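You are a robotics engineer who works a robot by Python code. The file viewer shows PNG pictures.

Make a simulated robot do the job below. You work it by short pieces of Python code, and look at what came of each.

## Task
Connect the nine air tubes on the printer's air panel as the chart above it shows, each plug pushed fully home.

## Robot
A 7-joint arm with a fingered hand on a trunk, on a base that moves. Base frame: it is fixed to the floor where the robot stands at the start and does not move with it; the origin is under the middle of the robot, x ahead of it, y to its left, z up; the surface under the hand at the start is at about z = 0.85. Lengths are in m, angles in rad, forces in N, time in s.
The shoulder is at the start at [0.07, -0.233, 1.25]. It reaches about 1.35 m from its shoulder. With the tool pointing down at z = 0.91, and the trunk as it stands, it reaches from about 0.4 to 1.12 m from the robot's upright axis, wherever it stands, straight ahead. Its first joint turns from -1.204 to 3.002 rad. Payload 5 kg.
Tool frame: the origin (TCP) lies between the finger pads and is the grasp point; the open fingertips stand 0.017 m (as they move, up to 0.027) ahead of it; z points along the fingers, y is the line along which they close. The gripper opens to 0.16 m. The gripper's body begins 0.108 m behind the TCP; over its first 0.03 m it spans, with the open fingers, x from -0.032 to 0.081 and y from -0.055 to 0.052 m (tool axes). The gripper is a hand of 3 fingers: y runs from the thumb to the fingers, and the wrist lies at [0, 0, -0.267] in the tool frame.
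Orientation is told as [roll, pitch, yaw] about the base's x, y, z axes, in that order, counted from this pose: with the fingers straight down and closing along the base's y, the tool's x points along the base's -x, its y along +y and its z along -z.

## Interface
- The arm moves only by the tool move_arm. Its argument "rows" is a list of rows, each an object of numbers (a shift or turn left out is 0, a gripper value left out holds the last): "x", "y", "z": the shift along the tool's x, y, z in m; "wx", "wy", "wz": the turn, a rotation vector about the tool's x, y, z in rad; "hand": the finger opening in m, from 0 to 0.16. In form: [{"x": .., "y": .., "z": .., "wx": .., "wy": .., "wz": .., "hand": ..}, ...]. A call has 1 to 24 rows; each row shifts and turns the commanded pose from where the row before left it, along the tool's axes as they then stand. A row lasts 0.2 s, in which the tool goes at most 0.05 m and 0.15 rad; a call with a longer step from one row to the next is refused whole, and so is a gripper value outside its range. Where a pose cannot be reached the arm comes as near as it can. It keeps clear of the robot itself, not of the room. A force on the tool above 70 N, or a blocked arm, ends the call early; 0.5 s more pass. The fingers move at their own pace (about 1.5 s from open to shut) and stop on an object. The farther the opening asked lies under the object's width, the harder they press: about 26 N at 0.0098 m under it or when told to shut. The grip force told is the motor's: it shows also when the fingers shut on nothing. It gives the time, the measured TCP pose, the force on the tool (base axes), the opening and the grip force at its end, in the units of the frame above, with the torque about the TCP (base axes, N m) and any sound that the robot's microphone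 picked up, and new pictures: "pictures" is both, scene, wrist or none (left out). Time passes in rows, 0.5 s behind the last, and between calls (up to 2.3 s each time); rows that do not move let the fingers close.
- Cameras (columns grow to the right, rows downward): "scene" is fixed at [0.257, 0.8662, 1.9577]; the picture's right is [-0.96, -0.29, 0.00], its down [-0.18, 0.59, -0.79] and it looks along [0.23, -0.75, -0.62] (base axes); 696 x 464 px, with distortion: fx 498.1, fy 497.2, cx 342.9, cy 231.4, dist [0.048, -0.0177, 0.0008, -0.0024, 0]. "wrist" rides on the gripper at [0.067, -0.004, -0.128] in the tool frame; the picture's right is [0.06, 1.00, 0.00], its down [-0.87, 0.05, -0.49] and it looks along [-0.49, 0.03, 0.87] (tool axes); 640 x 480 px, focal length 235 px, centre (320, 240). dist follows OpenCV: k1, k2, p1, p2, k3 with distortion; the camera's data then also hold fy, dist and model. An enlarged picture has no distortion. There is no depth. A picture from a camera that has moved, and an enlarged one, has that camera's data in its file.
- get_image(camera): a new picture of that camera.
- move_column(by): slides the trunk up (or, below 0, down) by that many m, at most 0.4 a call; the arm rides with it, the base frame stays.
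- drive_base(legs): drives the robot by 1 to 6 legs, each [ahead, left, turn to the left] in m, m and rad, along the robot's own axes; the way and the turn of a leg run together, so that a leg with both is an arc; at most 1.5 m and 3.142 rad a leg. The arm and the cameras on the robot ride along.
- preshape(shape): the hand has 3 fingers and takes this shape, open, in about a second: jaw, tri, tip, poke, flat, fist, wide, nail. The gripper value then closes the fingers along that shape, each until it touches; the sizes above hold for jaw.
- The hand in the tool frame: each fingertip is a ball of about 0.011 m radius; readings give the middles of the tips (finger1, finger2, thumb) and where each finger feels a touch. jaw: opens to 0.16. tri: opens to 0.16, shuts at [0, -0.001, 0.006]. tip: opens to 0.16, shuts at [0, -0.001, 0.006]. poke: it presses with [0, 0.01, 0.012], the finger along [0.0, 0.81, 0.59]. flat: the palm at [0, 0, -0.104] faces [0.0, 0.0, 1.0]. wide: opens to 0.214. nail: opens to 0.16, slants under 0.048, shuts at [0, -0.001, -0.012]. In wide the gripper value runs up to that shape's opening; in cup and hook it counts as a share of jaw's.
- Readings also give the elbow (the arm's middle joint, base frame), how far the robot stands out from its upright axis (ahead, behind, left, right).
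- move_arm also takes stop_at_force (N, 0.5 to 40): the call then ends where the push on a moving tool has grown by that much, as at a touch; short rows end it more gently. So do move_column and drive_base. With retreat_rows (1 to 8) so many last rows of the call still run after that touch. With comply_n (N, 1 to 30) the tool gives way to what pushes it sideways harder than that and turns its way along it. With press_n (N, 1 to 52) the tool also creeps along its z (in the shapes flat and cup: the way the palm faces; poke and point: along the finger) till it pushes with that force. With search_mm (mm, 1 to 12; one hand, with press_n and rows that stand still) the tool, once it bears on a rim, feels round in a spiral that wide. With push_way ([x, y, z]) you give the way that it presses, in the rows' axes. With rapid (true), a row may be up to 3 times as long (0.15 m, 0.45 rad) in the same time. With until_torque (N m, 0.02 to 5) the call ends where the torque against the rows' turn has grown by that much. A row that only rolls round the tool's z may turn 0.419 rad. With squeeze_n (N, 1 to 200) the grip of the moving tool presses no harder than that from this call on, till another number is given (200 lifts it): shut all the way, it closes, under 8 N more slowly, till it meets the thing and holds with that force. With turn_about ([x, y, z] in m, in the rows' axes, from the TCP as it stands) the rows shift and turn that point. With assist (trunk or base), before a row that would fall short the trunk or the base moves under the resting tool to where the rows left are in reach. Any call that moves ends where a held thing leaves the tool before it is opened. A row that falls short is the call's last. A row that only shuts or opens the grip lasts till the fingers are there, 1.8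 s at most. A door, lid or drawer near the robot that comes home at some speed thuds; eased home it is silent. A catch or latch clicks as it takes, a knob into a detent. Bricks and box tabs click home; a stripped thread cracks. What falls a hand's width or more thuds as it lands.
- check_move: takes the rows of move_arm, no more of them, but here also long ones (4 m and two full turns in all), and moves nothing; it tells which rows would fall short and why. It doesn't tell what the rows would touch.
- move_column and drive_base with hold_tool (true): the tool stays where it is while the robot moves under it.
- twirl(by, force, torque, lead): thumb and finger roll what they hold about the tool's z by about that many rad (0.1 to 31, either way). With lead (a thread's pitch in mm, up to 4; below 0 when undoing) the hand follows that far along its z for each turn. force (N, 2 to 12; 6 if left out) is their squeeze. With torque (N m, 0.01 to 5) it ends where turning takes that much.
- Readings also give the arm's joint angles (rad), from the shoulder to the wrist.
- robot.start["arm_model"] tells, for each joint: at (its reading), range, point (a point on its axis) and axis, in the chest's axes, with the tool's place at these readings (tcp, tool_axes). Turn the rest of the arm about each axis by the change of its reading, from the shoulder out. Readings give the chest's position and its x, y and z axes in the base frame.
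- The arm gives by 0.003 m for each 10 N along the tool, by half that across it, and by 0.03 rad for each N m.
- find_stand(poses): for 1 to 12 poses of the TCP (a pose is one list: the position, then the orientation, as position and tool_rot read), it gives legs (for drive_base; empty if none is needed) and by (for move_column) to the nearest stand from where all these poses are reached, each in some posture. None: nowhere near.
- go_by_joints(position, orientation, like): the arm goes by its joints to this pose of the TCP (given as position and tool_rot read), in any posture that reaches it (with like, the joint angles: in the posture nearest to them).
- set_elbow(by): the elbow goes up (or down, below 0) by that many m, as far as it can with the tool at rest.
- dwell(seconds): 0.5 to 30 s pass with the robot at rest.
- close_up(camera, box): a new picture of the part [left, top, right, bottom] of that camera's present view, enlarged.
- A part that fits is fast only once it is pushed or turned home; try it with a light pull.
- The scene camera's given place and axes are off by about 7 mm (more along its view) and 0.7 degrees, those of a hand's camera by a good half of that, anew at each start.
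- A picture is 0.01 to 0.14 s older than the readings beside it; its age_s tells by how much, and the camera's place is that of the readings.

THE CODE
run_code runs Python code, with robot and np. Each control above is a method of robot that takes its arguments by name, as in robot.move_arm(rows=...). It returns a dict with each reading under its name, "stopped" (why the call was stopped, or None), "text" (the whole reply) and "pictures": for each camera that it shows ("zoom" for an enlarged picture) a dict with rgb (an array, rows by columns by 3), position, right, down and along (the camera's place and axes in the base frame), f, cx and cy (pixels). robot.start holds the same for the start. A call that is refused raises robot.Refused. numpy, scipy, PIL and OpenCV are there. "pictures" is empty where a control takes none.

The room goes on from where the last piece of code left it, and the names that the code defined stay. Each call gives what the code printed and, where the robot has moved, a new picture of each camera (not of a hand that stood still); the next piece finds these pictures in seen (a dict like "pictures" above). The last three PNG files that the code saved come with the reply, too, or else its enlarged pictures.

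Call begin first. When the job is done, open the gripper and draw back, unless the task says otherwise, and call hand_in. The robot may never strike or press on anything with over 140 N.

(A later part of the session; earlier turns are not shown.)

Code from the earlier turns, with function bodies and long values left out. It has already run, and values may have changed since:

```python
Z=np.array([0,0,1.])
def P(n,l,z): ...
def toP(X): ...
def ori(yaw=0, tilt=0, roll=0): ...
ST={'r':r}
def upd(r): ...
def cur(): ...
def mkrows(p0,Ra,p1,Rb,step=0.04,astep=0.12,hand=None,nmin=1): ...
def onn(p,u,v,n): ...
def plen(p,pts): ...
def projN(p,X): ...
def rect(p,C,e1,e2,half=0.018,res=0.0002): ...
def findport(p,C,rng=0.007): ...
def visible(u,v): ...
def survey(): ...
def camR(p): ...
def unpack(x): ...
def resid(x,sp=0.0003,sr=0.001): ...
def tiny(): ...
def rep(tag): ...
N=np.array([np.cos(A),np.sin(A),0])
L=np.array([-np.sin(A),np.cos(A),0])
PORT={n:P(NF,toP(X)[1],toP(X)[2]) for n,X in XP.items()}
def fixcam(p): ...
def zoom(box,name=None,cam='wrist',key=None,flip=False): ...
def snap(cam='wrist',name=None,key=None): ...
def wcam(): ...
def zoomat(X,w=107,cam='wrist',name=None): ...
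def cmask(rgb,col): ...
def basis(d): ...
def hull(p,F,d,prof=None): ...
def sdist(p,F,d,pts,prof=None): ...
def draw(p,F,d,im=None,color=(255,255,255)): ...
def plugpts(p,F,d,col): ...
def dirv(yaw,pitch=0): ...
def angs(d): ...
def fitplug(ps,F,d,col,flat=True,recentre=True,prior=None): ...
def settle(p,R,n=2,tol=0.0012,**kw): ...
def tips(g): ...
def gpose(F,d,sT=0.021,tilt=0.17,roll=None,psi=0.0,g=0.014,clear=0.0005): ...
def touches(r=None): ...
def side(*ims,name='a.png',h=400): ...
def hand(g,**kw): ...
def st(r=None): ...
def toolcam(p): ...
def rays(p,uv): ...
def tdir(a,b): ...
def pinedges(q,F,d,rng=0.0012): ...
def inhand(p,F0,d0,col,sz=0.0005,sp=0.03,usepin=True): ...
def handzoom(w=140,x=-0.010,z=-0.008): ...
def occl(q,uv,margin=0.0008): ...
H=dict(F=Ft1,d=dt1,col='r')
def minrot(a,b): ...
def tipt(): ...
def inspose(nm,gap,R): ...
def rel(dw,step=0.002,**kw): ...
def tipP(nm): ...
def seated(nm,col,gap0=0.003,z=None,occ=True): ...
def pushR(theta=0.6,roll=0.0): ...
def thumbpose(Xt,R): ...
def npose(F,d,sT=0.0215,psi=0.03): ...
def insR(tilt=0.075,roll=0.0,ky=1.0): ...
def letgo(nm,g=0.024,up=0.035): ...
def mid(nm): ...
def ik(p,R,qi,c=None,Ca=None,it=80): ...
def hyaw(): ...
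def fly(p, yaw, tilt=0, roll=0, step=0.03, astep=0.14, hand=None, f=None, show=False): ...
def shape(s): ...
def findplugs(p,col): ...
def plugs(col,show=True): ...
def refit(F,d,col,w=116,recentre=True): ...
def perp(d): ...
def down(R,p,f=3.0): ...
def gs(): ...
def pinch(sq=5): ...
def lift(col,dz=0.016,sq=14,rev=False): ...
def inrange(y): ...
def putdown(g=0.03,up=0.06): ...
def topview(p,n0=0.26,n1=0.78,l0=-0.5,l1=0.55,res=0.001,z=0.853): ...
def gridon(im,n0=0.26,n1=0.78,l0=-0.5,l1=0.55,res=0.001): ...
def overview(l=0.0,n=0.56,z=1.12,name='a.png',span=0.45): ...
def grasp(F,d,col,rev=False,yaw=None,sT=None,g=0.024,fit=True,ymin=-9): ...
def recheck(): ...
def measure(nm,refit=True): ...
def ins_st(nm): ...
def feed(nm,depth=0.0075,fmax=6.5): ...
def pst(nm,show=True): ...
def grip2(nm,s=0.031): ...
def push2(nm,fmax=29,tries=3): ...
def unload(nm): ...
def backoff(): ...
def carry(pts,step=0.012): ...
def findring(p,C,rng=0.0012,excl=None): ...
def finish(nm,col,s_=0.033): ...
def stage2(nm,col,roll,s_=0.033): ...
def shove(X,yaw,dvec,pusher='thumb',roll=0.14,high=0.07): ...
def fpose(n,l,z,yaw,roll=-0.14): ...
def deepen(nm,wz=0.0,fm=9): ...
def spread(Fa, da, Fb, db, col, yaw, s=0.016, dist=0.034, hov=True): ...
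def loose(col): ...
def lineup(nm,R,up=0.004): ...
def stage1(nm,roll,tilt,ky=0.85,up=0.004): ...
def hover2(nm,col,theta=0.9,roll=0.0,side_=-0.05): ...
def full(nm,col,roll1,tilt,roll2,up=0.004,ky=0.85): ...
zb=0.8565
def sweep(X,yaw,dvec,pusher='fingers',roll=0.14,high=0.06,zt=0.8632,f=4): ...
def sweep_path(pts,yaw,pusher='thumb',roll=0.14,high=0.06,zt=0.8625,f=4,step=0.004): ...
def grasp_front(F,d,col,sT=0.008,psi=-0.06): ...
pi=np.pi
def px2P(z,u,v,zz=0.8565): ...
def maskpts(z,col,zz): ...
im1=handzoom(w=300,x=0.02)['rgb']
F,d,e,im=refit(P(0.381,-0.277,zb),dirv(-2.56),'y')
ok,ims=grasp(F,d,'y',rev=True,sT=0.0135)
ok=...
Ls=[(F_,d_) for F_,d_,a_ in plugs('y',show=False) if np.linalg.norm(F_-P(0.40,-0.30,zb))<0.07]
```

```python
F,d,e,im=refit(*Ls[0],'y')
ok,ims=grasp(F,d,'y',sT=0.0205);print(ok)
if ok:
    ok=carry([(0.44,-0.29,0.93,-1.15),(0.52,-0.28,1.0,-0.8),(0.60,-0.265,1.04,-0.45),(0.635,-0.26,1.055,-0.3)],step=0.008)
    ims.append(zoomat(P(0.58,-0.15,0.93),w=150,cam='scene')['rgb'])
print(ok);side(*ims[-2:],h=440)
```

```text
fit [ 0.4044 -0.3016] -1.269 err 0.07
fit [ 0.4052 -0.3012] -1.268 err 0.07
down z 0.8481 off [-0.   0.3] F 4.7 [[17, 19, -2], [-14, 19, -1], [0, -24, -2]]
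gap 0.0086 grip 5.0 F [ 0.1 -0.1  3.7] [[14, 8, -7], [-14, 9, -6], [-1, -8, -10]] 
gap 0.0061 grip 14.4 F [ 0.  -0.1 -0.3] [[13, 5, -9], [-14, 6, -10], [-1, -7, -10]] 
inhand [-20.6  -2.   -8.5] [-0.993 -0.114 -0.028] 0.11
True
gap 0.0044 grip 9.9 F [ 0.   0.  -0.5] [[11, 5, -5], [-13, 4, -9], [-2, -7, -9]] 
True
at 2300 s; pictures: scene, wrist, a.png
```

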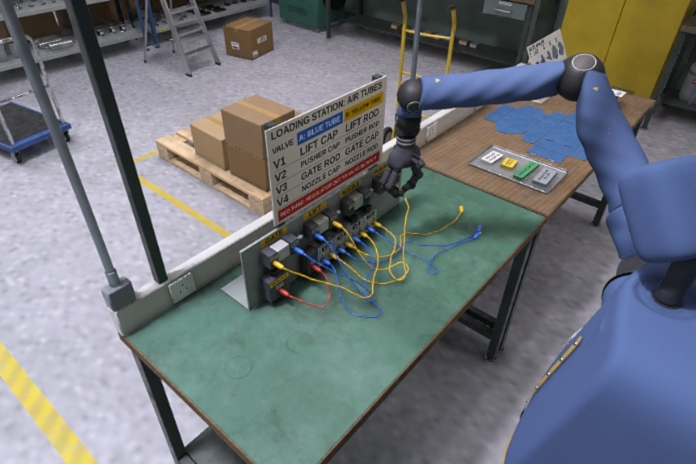

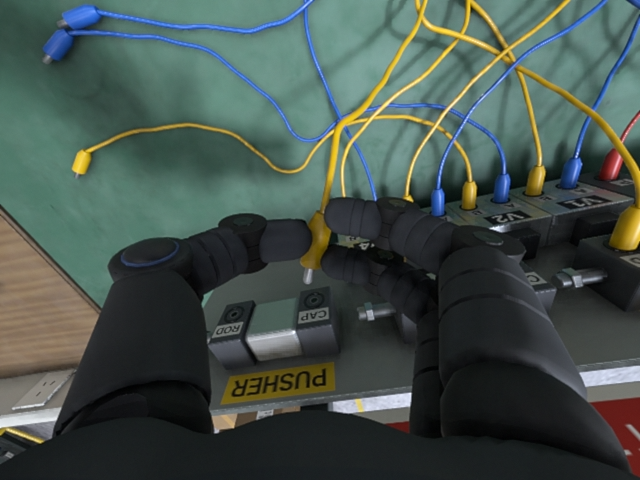

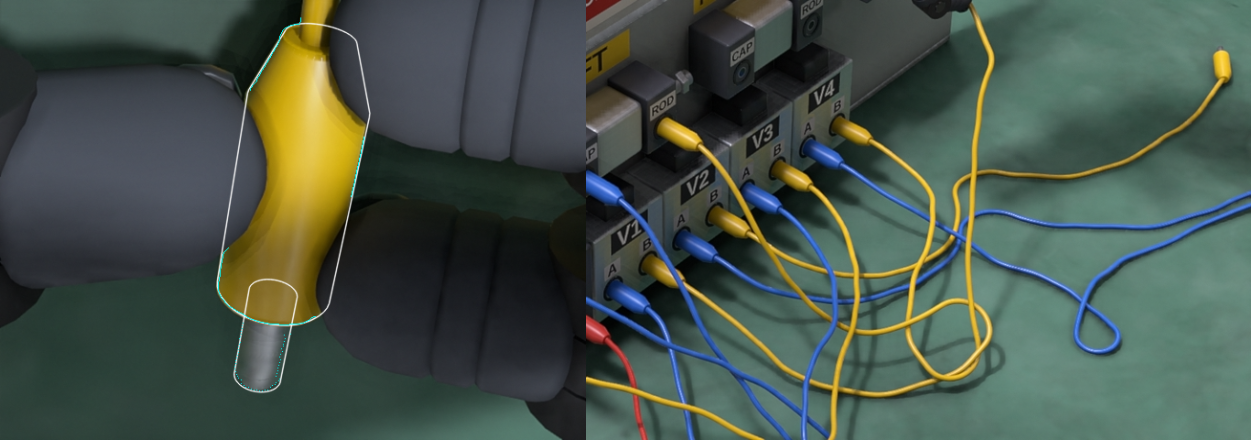

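```python
ok=carry([(0.64,-0.20,1.018,-0.05)],step=0.008)
print(full('NR','y',0.0,0.01,0.0,ky=0.9))
```

```text
gap 0.0044 grip 9.7 F [-0.3  0.2 -1.5] [[11, 5, -6], [-14, 4, -8], [-2, -7, -10]] 
inhand [-21.   -3.   -7.5] [-0.988 -0.147 -0.039] 0.15
score 12.6 img [8.9 1.3 1.5] abs [8.9 1.5 1.2] dir [ 0.998 -0.012  0.058] tip shift [-0.2 -0.1 -0.2]
score 9.6 img [ 8.6 -0.7  0.3] abs [ 8.6 -1.2 -0.9] dir [ 0.998 -0.01   0.058] tip shift [-0.2 -0.  -0.2]
tip-port [-2.9  1.2  0. ] F [ 0.4 -1.1  0.5] T [-0.01 -0.01  0.  ] grip 9.7  
tip-port [-0.2 -0.2  0.8] F [-1.9  0.6  0.1] T [-0.02 -0.02  0.04] grip 9.7  
tip-port [ 2.8  0.7 -0.2] F [-2.2  1.1  0.7] T [-0.01 -0.03  0.03] grip 14.0  
tip-port [ 6.5 -1.3  0.2] F [-5.2  2.3  0.8] T [-0.02 -0.04  0.01] grip 13.8  
tip-port [ 6.8  0.6 -0.8] F [-7.  -0.3  1.2] T [-0.02 -0.05 -0.02] grip 13.8  
tip-port [ 6.5 -0.2  1.2] F [-10.9   1.2   0.3] T [-0.01 -0.06 -0.01] grip 13.9  
tip-port [7.1 0.6 2.6] F [-0.2  0.2  0.4] T [0.01 0.02 0.02] grip 0.1  
NR gap mm 0.8 yaw,pitch [-0.028  0.119] ring off [ 0.   1.  -1.1] ring score 4.8 n 233
odd gap
NR snap False
False
at 2330 s; pictures: scene, wrist, a.png, b.png
```

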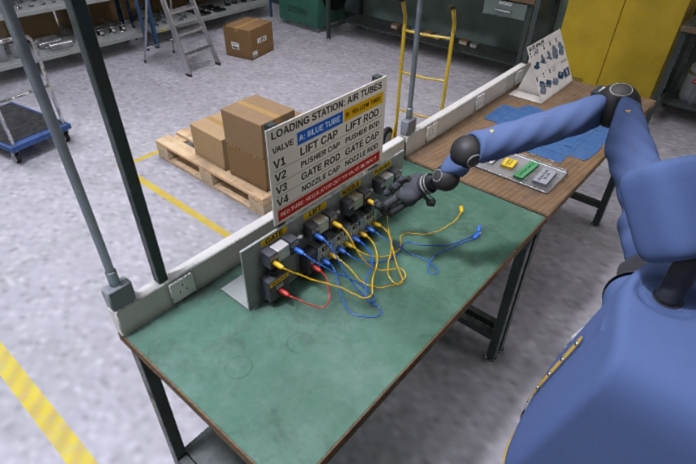

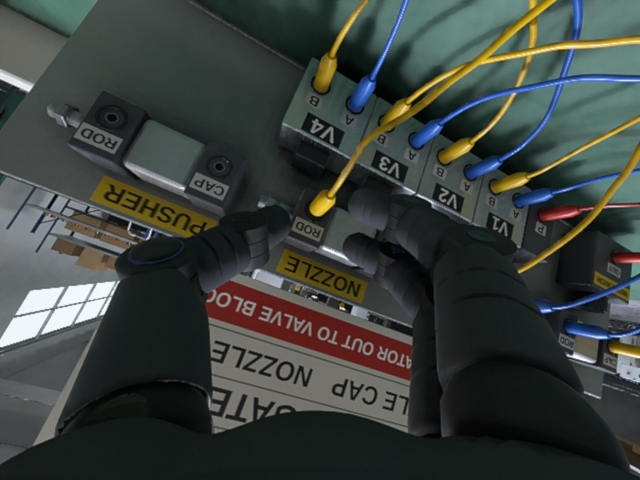

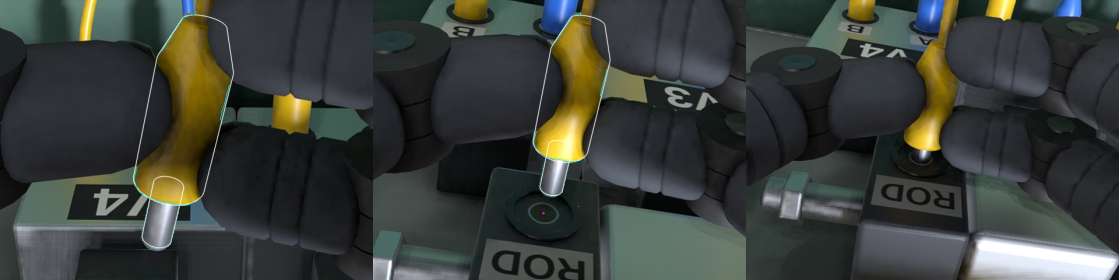

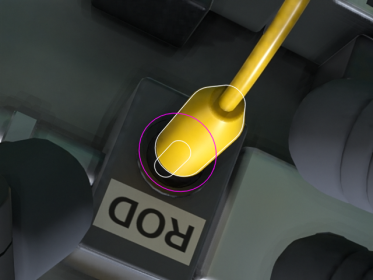

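```python
z=zoomat(PORT['NR']-0.02*N,w=50,cam='scene');z2=zoomat(PORT['NR']-0.02*N,w=107)
side(z['rgb'],z2['rgb'],h=440);print(H['g'],toP(H['Fs']),angs(H['ds']))
```

```text
0.0008040030182704172 [ 0.7264 -0.1978  1.0171] (np.float64(-0.028404339302822903), np.float64(0.11941294707337465))
at 2330 s; pictures: a.png
```

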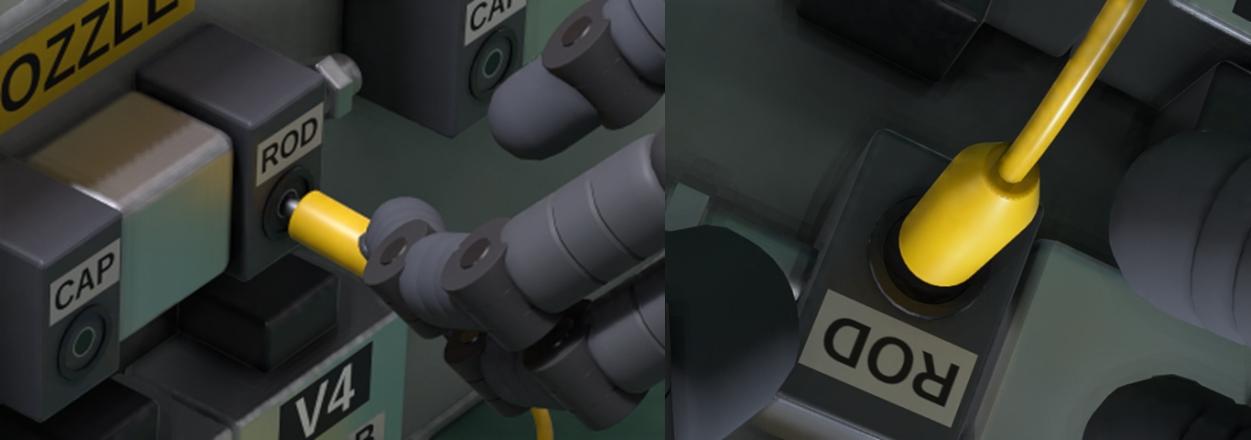

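```python
H['ds']=dirv(-0.02,0.08);H['g']=0.0068;H['Fs']=PORT['NR']+0.003*N-(0.0098)*H['ds']
s,ims=finish('NR','y');side(*ims,h=300,name='b.png');print('snap',s)
```

```text
gap 0.0001 grip 5.0 F [-0.2  1.2 -0.4] [None, [-14, 4, 8], [-7, -5, 6]] 
mid [-38.1   1.9  -3.5] F [-0.2  1.2 -0.4] grip 5.0  
mid [-38.4   1.7  -3.4] F [-2.2  1.6  0. ] grip 25.9  
mid [-33.4   0.8   0.6] F [-10.9   3.   -2. ] grip 25.9 snap 
snap after 4 steps, before: mid [-37.5  -0.8  -0.2] F [-11.1   4.6  -1.6] grip 26.3  
snap True
at 2350 s; pictures: scene, wrist, b.png
```

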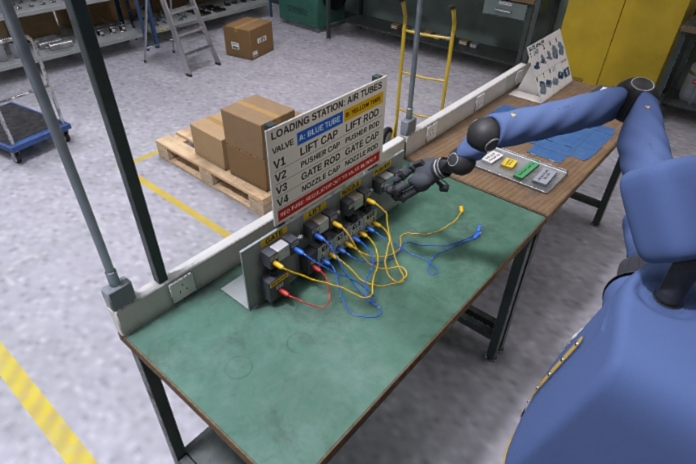

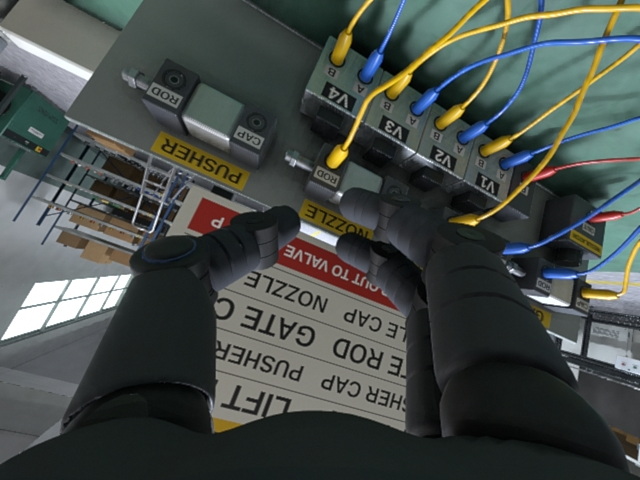

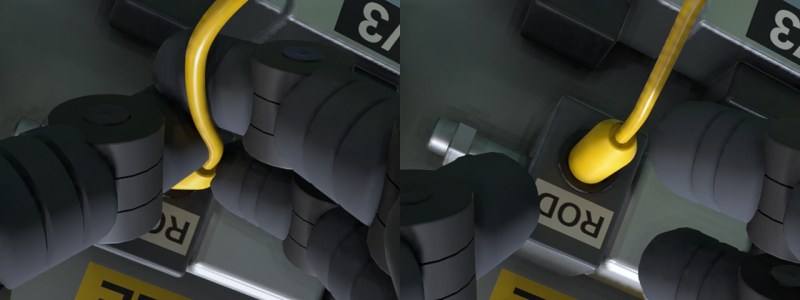

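```python
rel(-0.05*N+0.02*Z,step=0.015,stop_at_force=4)
overview(-0.33,n=0.52,z=1.15,name='a.png',span=0.4);loose('b');loose('y')
fly(P(0.45,-0.46,0.96),-1.3,hand=0.16);print(toP(cur()[0]),hyaw())
zA=zoomat(P(0.445,-0.48,zb),w=220);side(zA['rgb'],h=480,name='b.png')
```

```text
b [ 0.4459 -0.4974] -1.34 1253
b [0.5945 0.1101] 0.67 299
b [ 0.7189 -0.0983] -3.12 1152
y [ 0.5681 -0.5861] -0.99 444
[ 0.4477 -0.4618  0.9628] -1.304517999945998
at 2358 s; pictures: scene, wrist, a.png, b.png
```

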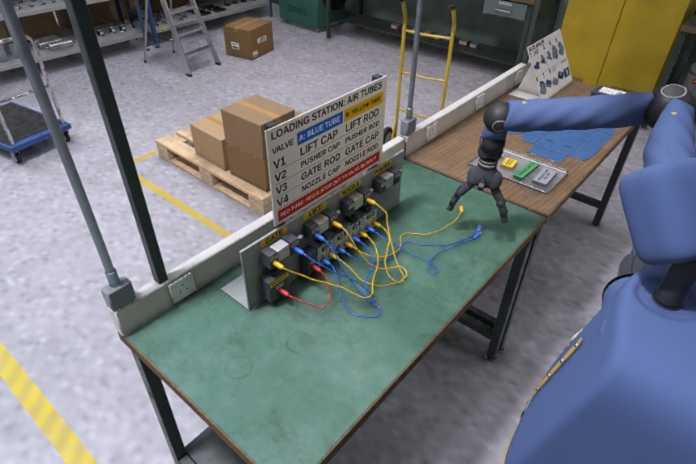

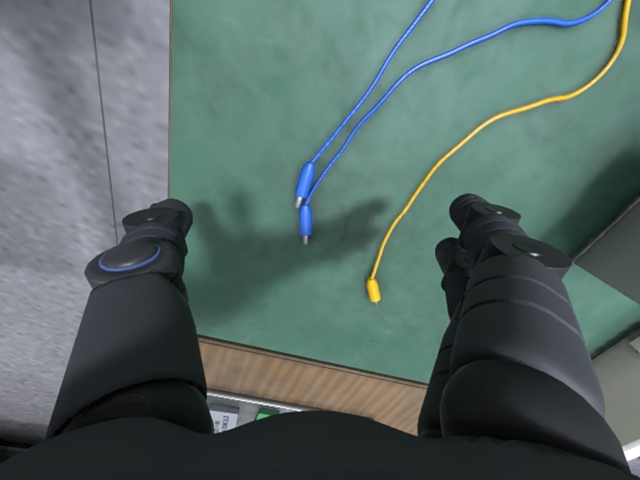

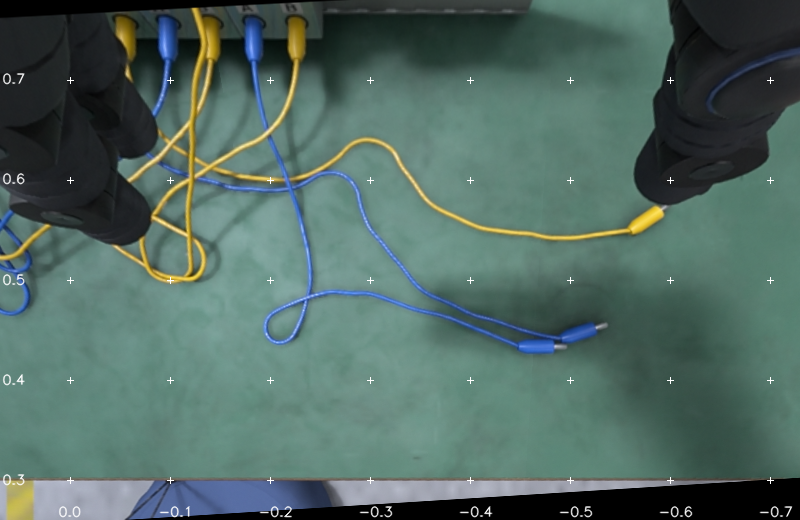

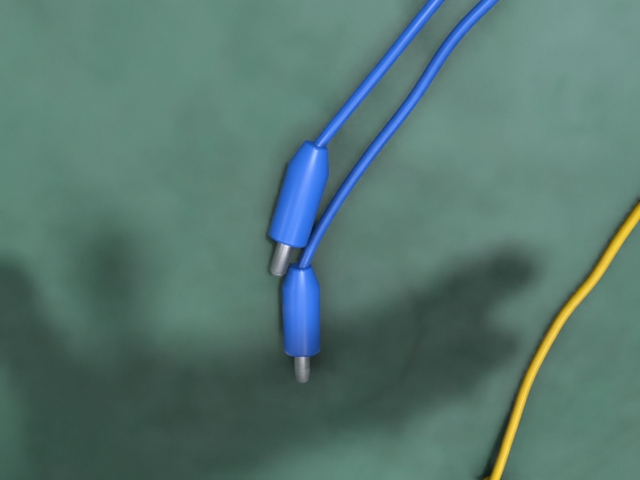

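```python
C=px2P(zA,301,318);print(toP(C),toP(px2P(zA,279,274)))
pts=[C-0.0225*N-0.004*L,C+0.002*N+0.002*L,C+0.024*N+0.006*L]
print(np.round([toP(p)[:2] for p in pts],3).tolist())
print(sweep_path(pts,-1.45,step=0.003))
fly(P(0.45,-0.46,0.96),-1.4,hand=0.16)
zA=zoomat(P(0.46,-0.48,zb),w=220);side(zA['rgb'],h=480,name='b.png');loose('b')
```

```text
[ 0.4478 -0.5107  0.8565] [ 0.4351 -0.4963  0.8565]
[[0.425, -0.515], [0.45, -0.509], [0.472, -0.505]]
tip [ 0.4263 -0.5122  0.8603]
tip [ 0.4737 -0.5039  0.8621]
True
b [ 0.4431 -0.4812] -1.55 503
b [ 0.4979 -0.5004] -0.68 526
at 2373 s; pictures: scene, wrist, b.png
```

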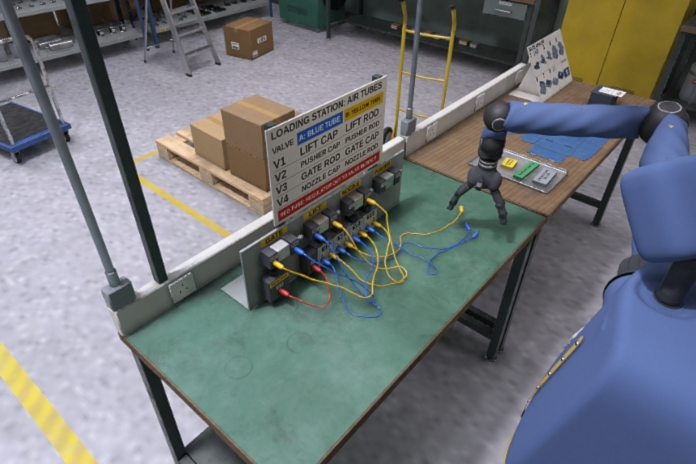

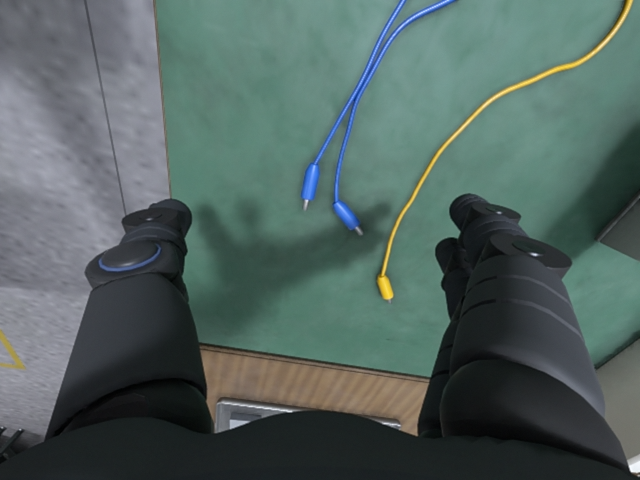

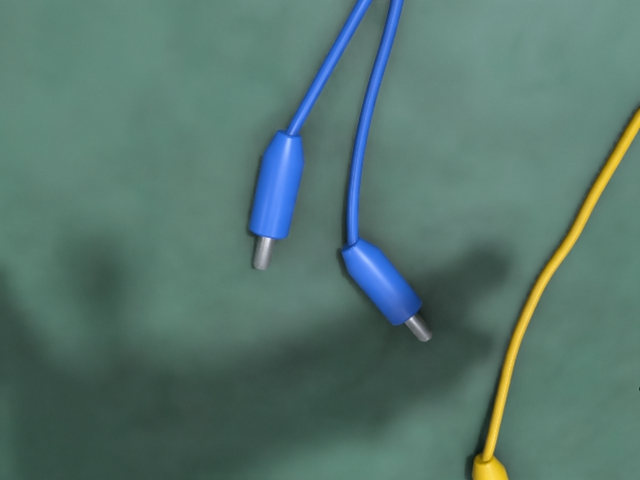

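```python
pix=[(305,262),(305,220),(295,190),(215,178)]
pts=[px2P(zA,u,v) for u,v in pix];print(np.round([toP(p)[:2] for p in pts],3).tolist())
print(sweep_path(pts,-1.45,step=0.003))
fly(P(0.42,-0.45,0.96),-1.45,hand=0.16)
zA=zoomat(P(0.44,-0.47,zb),w=220);side(zA['rgb'],h=480,name='b.png');loose('b');print(ST['r']['text'].split('joints allow')[1][:60],hyaw())
```

```text
[[0.457, -0.49], [0.453, -0.475], [0.448, -0.465], [0.421, -0.467]]
tip [ 0.4547 -0.4885  0.861 ]
tip [ 0.4193 -0.4665  0.862 ]
True
b [ 0.4119 -0.4508] -2.13 483
b [ 0.4955 -0.5038] -0.76 530
 a turn about the tool's z of: [0.873, -5.061]
trunk travel  -1.4434980000006665
at 2390 s; pictures: scene, wrist, b.png
```

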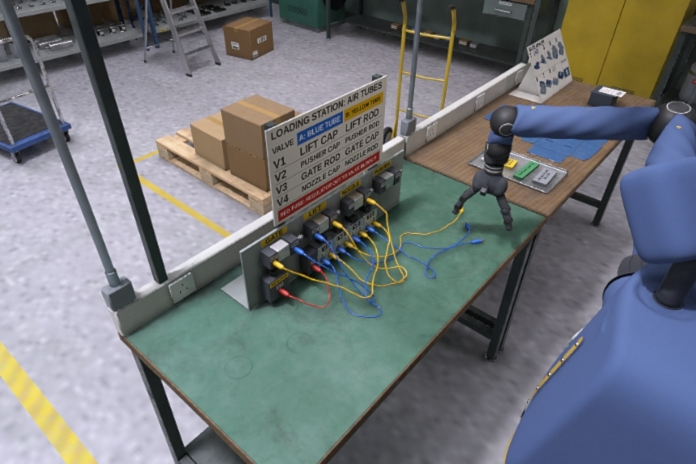

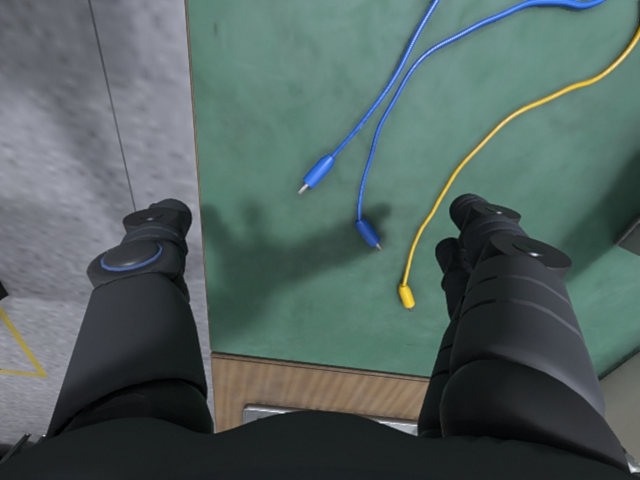

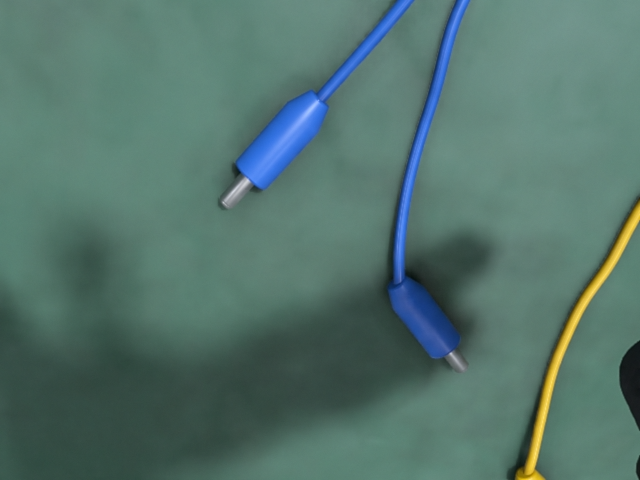

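```python
F,d,e,im=refit(P(0.412,-0.451,zb),dirv(-2.13),'b')
y_=angs(d)[0]+0.03
p0,Ra=cur();pg=F-0.0205*d;pg[2]=0.8485
print(robot.check_move(rows=mkrows(p0,Ra,pg+0.06*Z,ori(y_),0.03,0.14,None)+[dict(z=0.03),dict(z=0.03)])['text'])
ok,ims=grasp(F,d,'b',yaw=y_,sT=0.0205);print(ok,hyaw());side(*ims,h=360)
```

```text
fit [ 0.4112 -0.4516] -2.132 err 0.07
every row is in reach
fingertips at the last pose, as now bent (base frame): [[0.275, -0.632, 0.843], [0.251, -0.649, 0.843], [0.157, -0.493, 0.844]]
fit [ 0.4114 -0.4515] -2.13 err 0.06
down z 0.8491 off [-0.8 -0.2] F 3.8 [[14, 20, -2], None, [1, -24, -2]]
gap 0.0092 grip 5.3 F [ 0.9 -0.   1.8] [[12, 5, -10], [-15, 9, -8], [0, -8, -9]] 
gap 0.0066 grip 13.8 F [-0.2  1.4  0.1] [[13, 6, -9], [-15, 7, -10], [-1, -8, -10]] 
inhand [-21.2  -1.   -8.6] [-0.998 -0.063 -0.03 ] 0.11
True -2.1054999999999997
at 2405 s; pictures: scene, wrist, a.png
```

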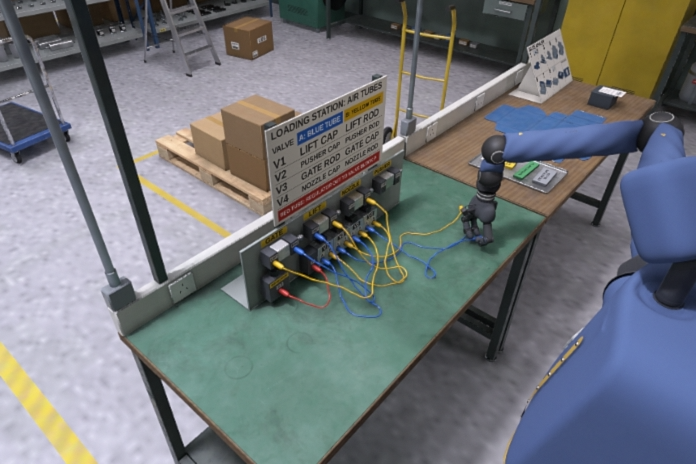

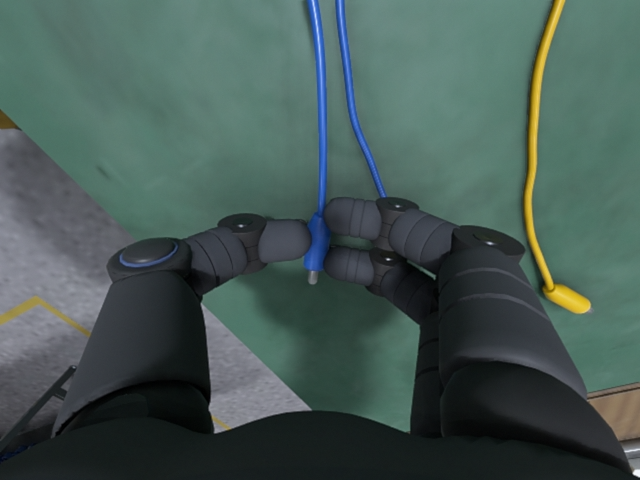

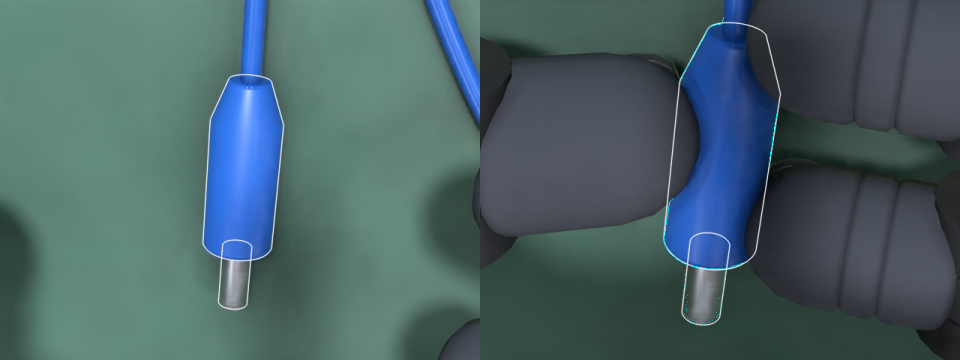

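```python
ok=carry([(0.41,-0.40,0.95,-1.8),(0.41,-0.28,1.06,-1.1),(0.46,-0.16,1.09,-0.4),(0.55,-0.118,1.06,-0.05),(0.62,-0.116,1.022,-0.03)])
print(ok,toP(cur()[0]));side(recheck(),zoomat(P(0.56,-0.18,0.93),w=170,cam='scene')['rgb'],h=440)
```

```text
gap 0.0053 grip 4.4 F [0.3 0.6 0. ] [[12, 5, -7], [-15, 4, -9], [-1, -7, -8]] 
True [ 0.6195 -0.1177  1.0197]
inhand [-21.4  -1.3  -8. ] [-0.996 -0.078 -0.052] 0.13
at 2430 s; pictures: scene, wrist, a.png
```

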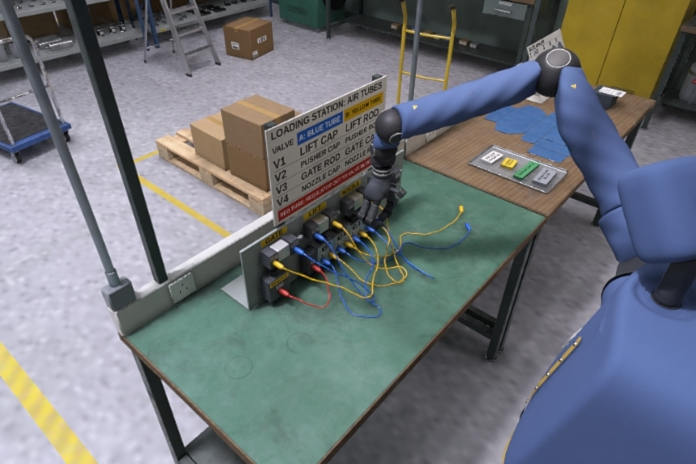

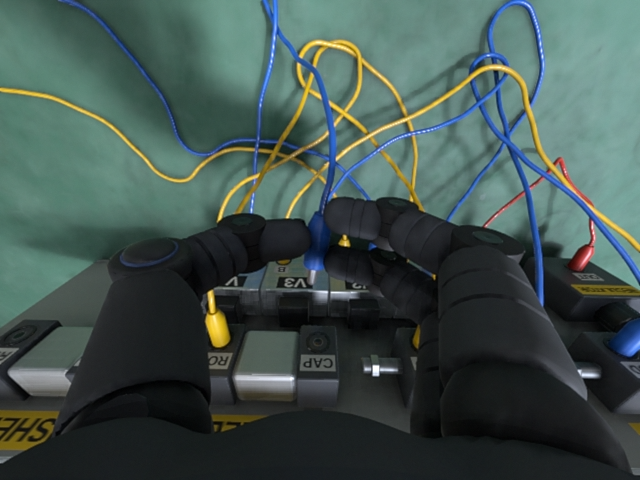

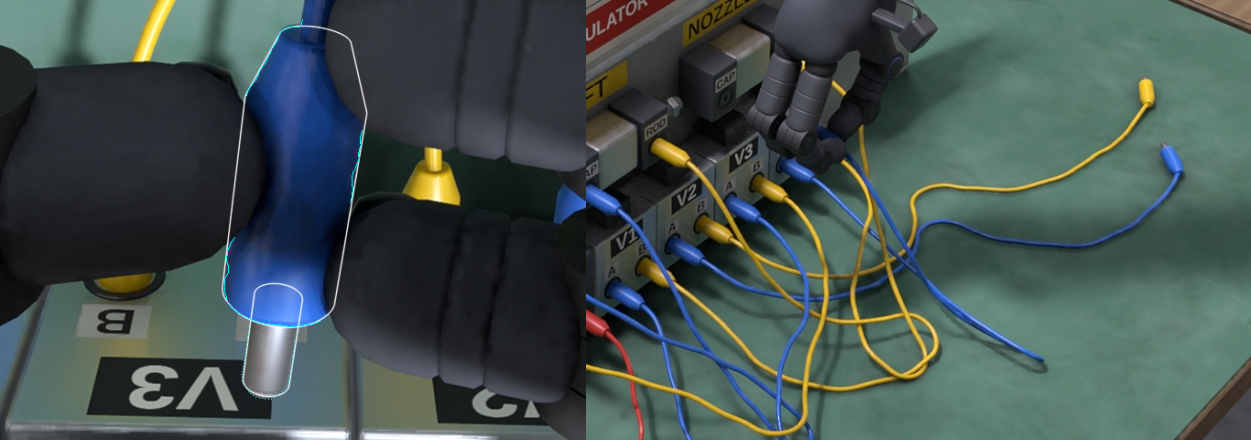

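```python
H['side']=0.0
r=upd(robot.move_arm(rows=[dict(hand=0.0)]+[dict(z=0)]*2,squeeze_n=14));gs()
def full2(nm,col,roll1=0.0,tilt=0.01,roll2=0.0,ky=0.9,up=0.004):
    ok,ims=stage1(nm,roll1,tilt,ky=ky,up=up);side(*ims[-3:],h=280)
    if len(ims)<3: return False
    if 4.0<tipP(nm)[0]<7.0: deepen(nm,wz=0)
    if tipP(nm)[0]<5.8: print('not deep enough');return False
    letgo(nm,g=0.022);ims=[hover2(nm,col,roll=roll2)]
    if not(0.004<H['g']<0.010):
        side(ims[0],zoomat(PORT[nm]-0.02*N,w=50,cam='scene')['rgb'],h=400,name='b.png');print('odd gap');return False
    s,i2=finish(nm,col);side(*(ims+i2),h=280,name='b.png');print(nm,'snap',s);return s
print(full2('NC','b'))
```

```text
gap 0.0053 grip 5.0 F [-0.3 -0.   0.1] [[12, 4, -7], [-15, 4, -10], [-1, -7, -8]] 
inhand [-21.7  -1.3  -7.8] [-0.994 -0.079 -0.08 ] 0.12
score 10.5 img [ 8.4 -0.3  2.1] abs [ 8.4 -0.8  1.4] dir [0.995 0.    0.101] tip shift [-0.   0.  -0.3]
score 8.6 img [ 9.5 -0.2 -0.2] abs [ 9.5 -0.3 -0.4] dir [ 0.995 -0.001  0.103] tip shift [ 0.  -0.  -0.4]
tip-port [-1.8  0.6 -0.5] F [ 0.3  0.  -0.1] T [-0.    0.01  0.02] grip 4.5  
tip-port [ 2.3 -0.  -0.3] F [-0.7 -0.2  0.1] T [-0.04  0.02  0.02] grip 4.9  
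tip-port [ 5.9 -0.2  1.4] F [-3.9  1.2 -1.3] T [-0.   -0.04  0.03] grip 10.6  
tip-port [ 6.8 -0.8  0.7] F [-4.9  1.   0.2] T [ 0.01 -0.06  0.06] grip 14.0  
tip-port [ 9.  -0.4  0.1] F [-7.6  2.2  2.4] T [ 0.01 -0.03  0.  ] grip 13.9  
tip-port [ 6.7 -0.5  2.1] F [ 0.1 -0.3  0.3] T [ 0.01 -0.02  0.04] grip 0.0  
NC gap mm 1.26 yaw,pitch [-0.021  0.116] ring off [ 0.   0.5 -0.2] ring score 6.0 n 259
odd gap
False
at 2457 s; pictures: scene, wrist, a.png, b.png
```

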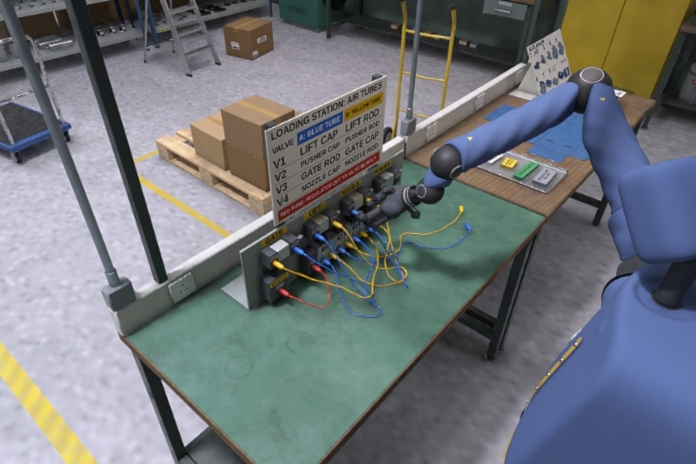

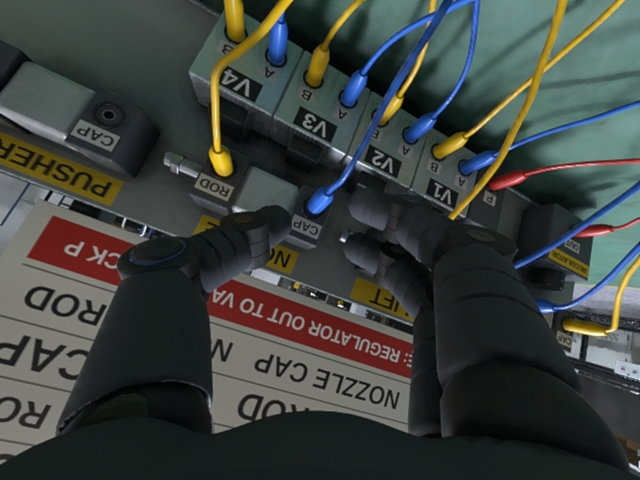

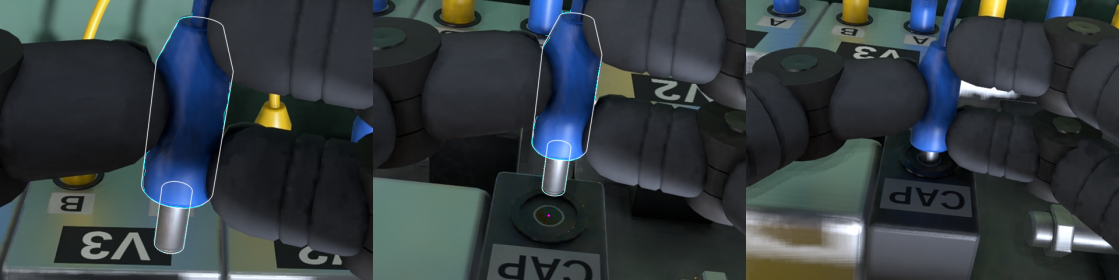

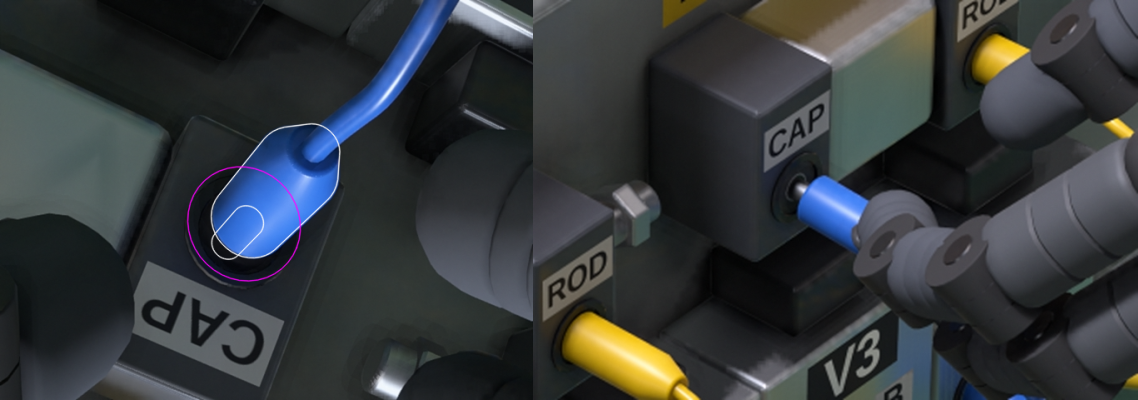

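```python
def nominal(nm):
    H['ds']=dirv(-0.02,0.08);H['g']=0.0068;H['Fs']=PORT[nm]+0.003*N-(0.0098)*H['ds']
nominal('NC')
s,ims=finish('NC','b');side(*ims,h=300,name='b.png');print('snap',s)
if s:
    rel(-0.05*N+0.03*Z,step=0.015,stop_at_force=4)
    overview(-0.36,n=0.54,z=1.15,name='a.png',span=0.4);loose('b');loose('y')
```

```text
gap 0.0001 grip 3.1 F [ 0.2 -0.5 -0.3] [None, [-12, 4, 8], [-6, -6, 8]] 
mid [-34.3   1.2  -3.4] F [ 0.2 -0.5 -0.3] grip 3.1  
mid [-37.9   2.2  -2. ] F [ 1.1  1.3 -0.7] grip 22.6  
mid [-31.5  -0.1  -0.4] F [-12.4   2.2   0.1] grip 26.1 snap 
snap after 5 steps, before: mid [-34.3   0.4  -0.7] F [-8.5  3.2 -1.1] grip 25.8  
snap True
b [ 0.4942 -0.502 ] -0.78 517
b [0.5885 0.1098] 0.77 295
y [ 0.5675 -0.5856] -0.99 405
at 2484 s; pictures: scene, wrist, b.png, a.png
```

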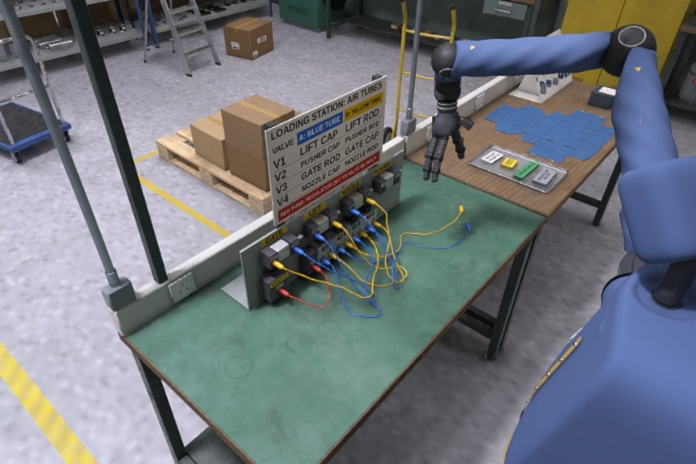

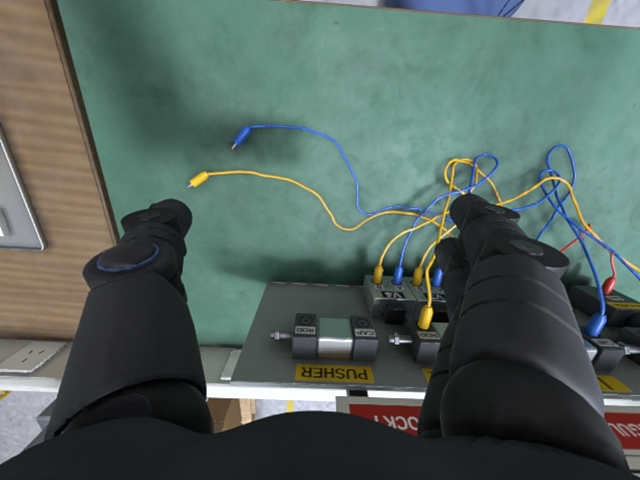

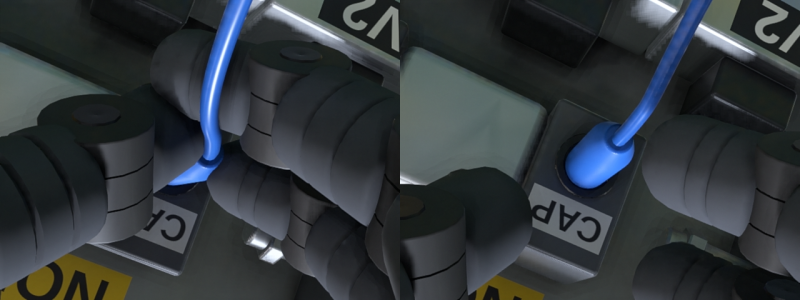

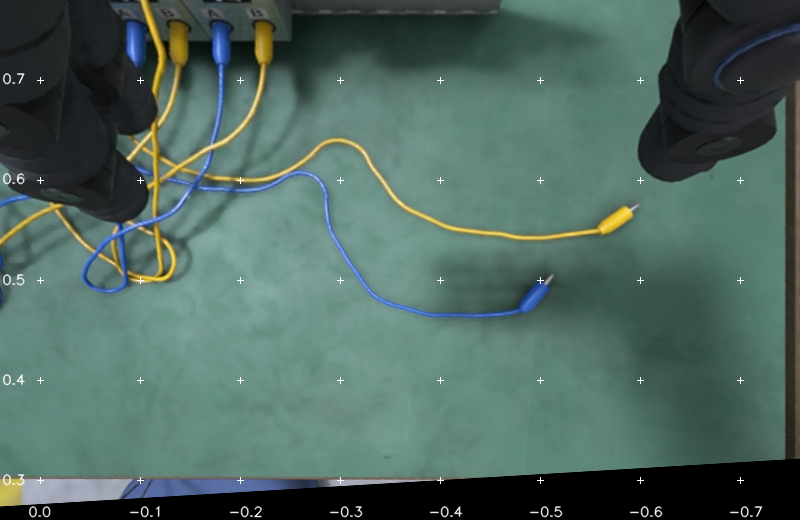

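```python
fly(P(0.49,-0.49,0.96),-0.75,hand=0.16)
F,d,e,im=refit(P(0.494,-0.502,zb),dirv(-0.78),'b')
ok,ims=grasp(F,d,'b',sT=0.020);print(ok)
if ok:
    ok=carry([(0.47,-0.46,0.93,-0.9),(0.48,-0.38,1.02,-0.65),(0.54,-0.31,1.04,-0.3),(0.62,-0.286,1.022,-0.03)])
    ims+=[recheck(),zoomat(P(0.56,-0.3,0.93),w=170,cam='scene')['rgb']]
print(ok,toP(cur()[0]));side(*ims[-3:],h=360)
```

```text
fit [ 0.4957 -0.5024] -0.723 err 0.16
fit [ 0.4968 -0.5029] -0.724 err 0.11
down z 0.8478 off [1.3 0.9] F 5.0 [[14, 18, -2], None, [0, -24, -2]]
gap 0.0079 grip 4.8 F [1.1 0.4 2.7] [[13, 8, -8], [-15, 7, -8], [-1, -8, -9]] 
gap 0.0057 grip 14.0 F [-0.6 -0.5 -0.4] [[13, 6, -9], [-15, 5, -10], [-1, -8, -9]] 
inhand [-19.5  -1.7  -8.1] [-0.997 -0.078 -0.012] 0.11
True
gap 0.0057 grip 13.9 F [ 0.4 -0.4  0.7] [[13, 5, -9], [-16, 6, -10], [0, -8, -9]] 
inhand [-19.8  -1.8  -8. ] [-0.996 -0.086 -0.031] 0.09
True [ 0.6218 -0.2832  1.0214]
at 2517 s; pictures: scene, wrist, a.png
```

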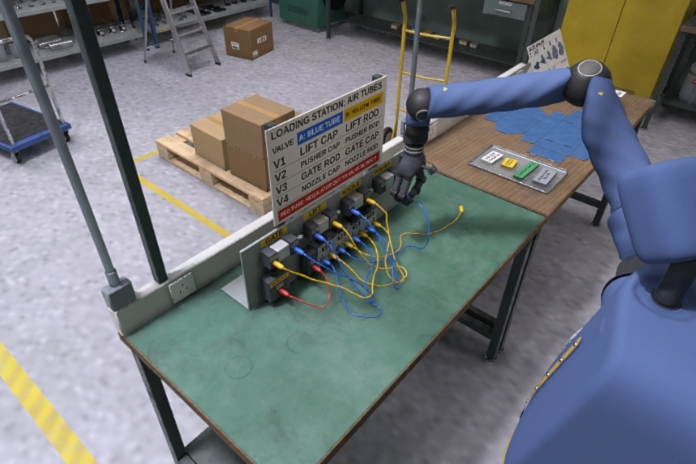

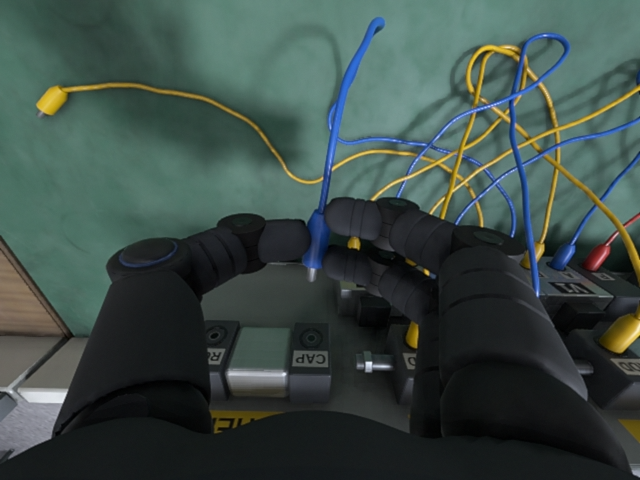

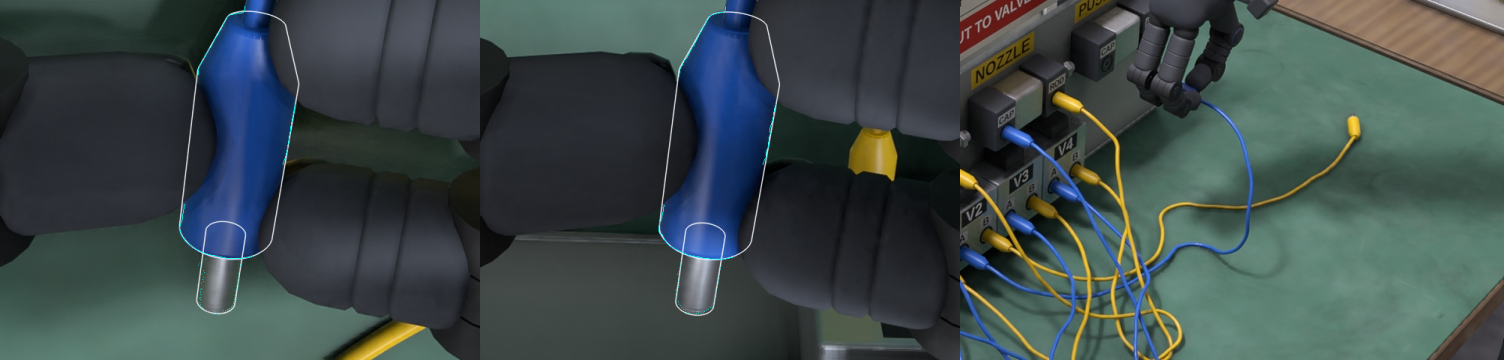

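```python
print(np.round(toP(cur()[0]),4),round(hyaw(),3));gs()
H['side']=-0.05
if np.linalg.norm(cur()[0]-P(0.62,-0.286,1.022))<0.01:
    print(full2('PC','b'))
```

```text
[ 0.6218 -0.2832  1.0214] -0.023
gap 0.0057 grip 13.9 F [ 0.4 -0.4  0.7] [[13, 5, -9], [-16, 6, -10], [0, -8, -9]] 
inhand [-20.   -1.8  -7.9] [-0.996 -0.086 -0.04 ] 0.09
score 10.9 img [10.3  1.  -0.3] abs [10.3  1.3  0.2] dir [ 0.999 -0.007  0.054] tip shift [-0.   0.1 -0.1]
tip-port [-1.4  1.  -0.3] F [ 1.1 -0.5  0.6] T [0.04 0.02 0.  ] grip 13.7  
tip-port [1.2 0.3 0.7] F [-0.5  0.3  0.4] T [ 0.   -0.03  0.02] grip 13.6  
tip-port [ 4.7 -0.5 -1. ] F [-2.7  0.9  0.1] T [-0.   -0.02 -0.02] grip 13.5  
tip-port [6.9 0.8 0.2] F [-3.4  0.5  0.2] T [-0.01 -0.    0.  ] grip 14.2  
tip-port [ 7.7 -0.4  0.3] F [-5.2  1.2 -0.5] T [ 0.04 -0.04  0.02] grip 14.3  
tip-port [8.9 0.1 0.6] F [-6.5  1.3 -0.4] T [-0.03 -0.07  0.05] grip 14.0  
tip-port [9.  0.5 1. ] F [-0.8  0.3  0.2] T [-0.03 -0.01  0.01] grip 0.0  
PC gap mm 0.23 yaw,pitch [-0.039  0.078] ring off [ 0.   0.5 -0.8] ring score 5.8 n 234
odd gap
False
at 2544 s; pictures: scene, wrist, a.png, b.png
```

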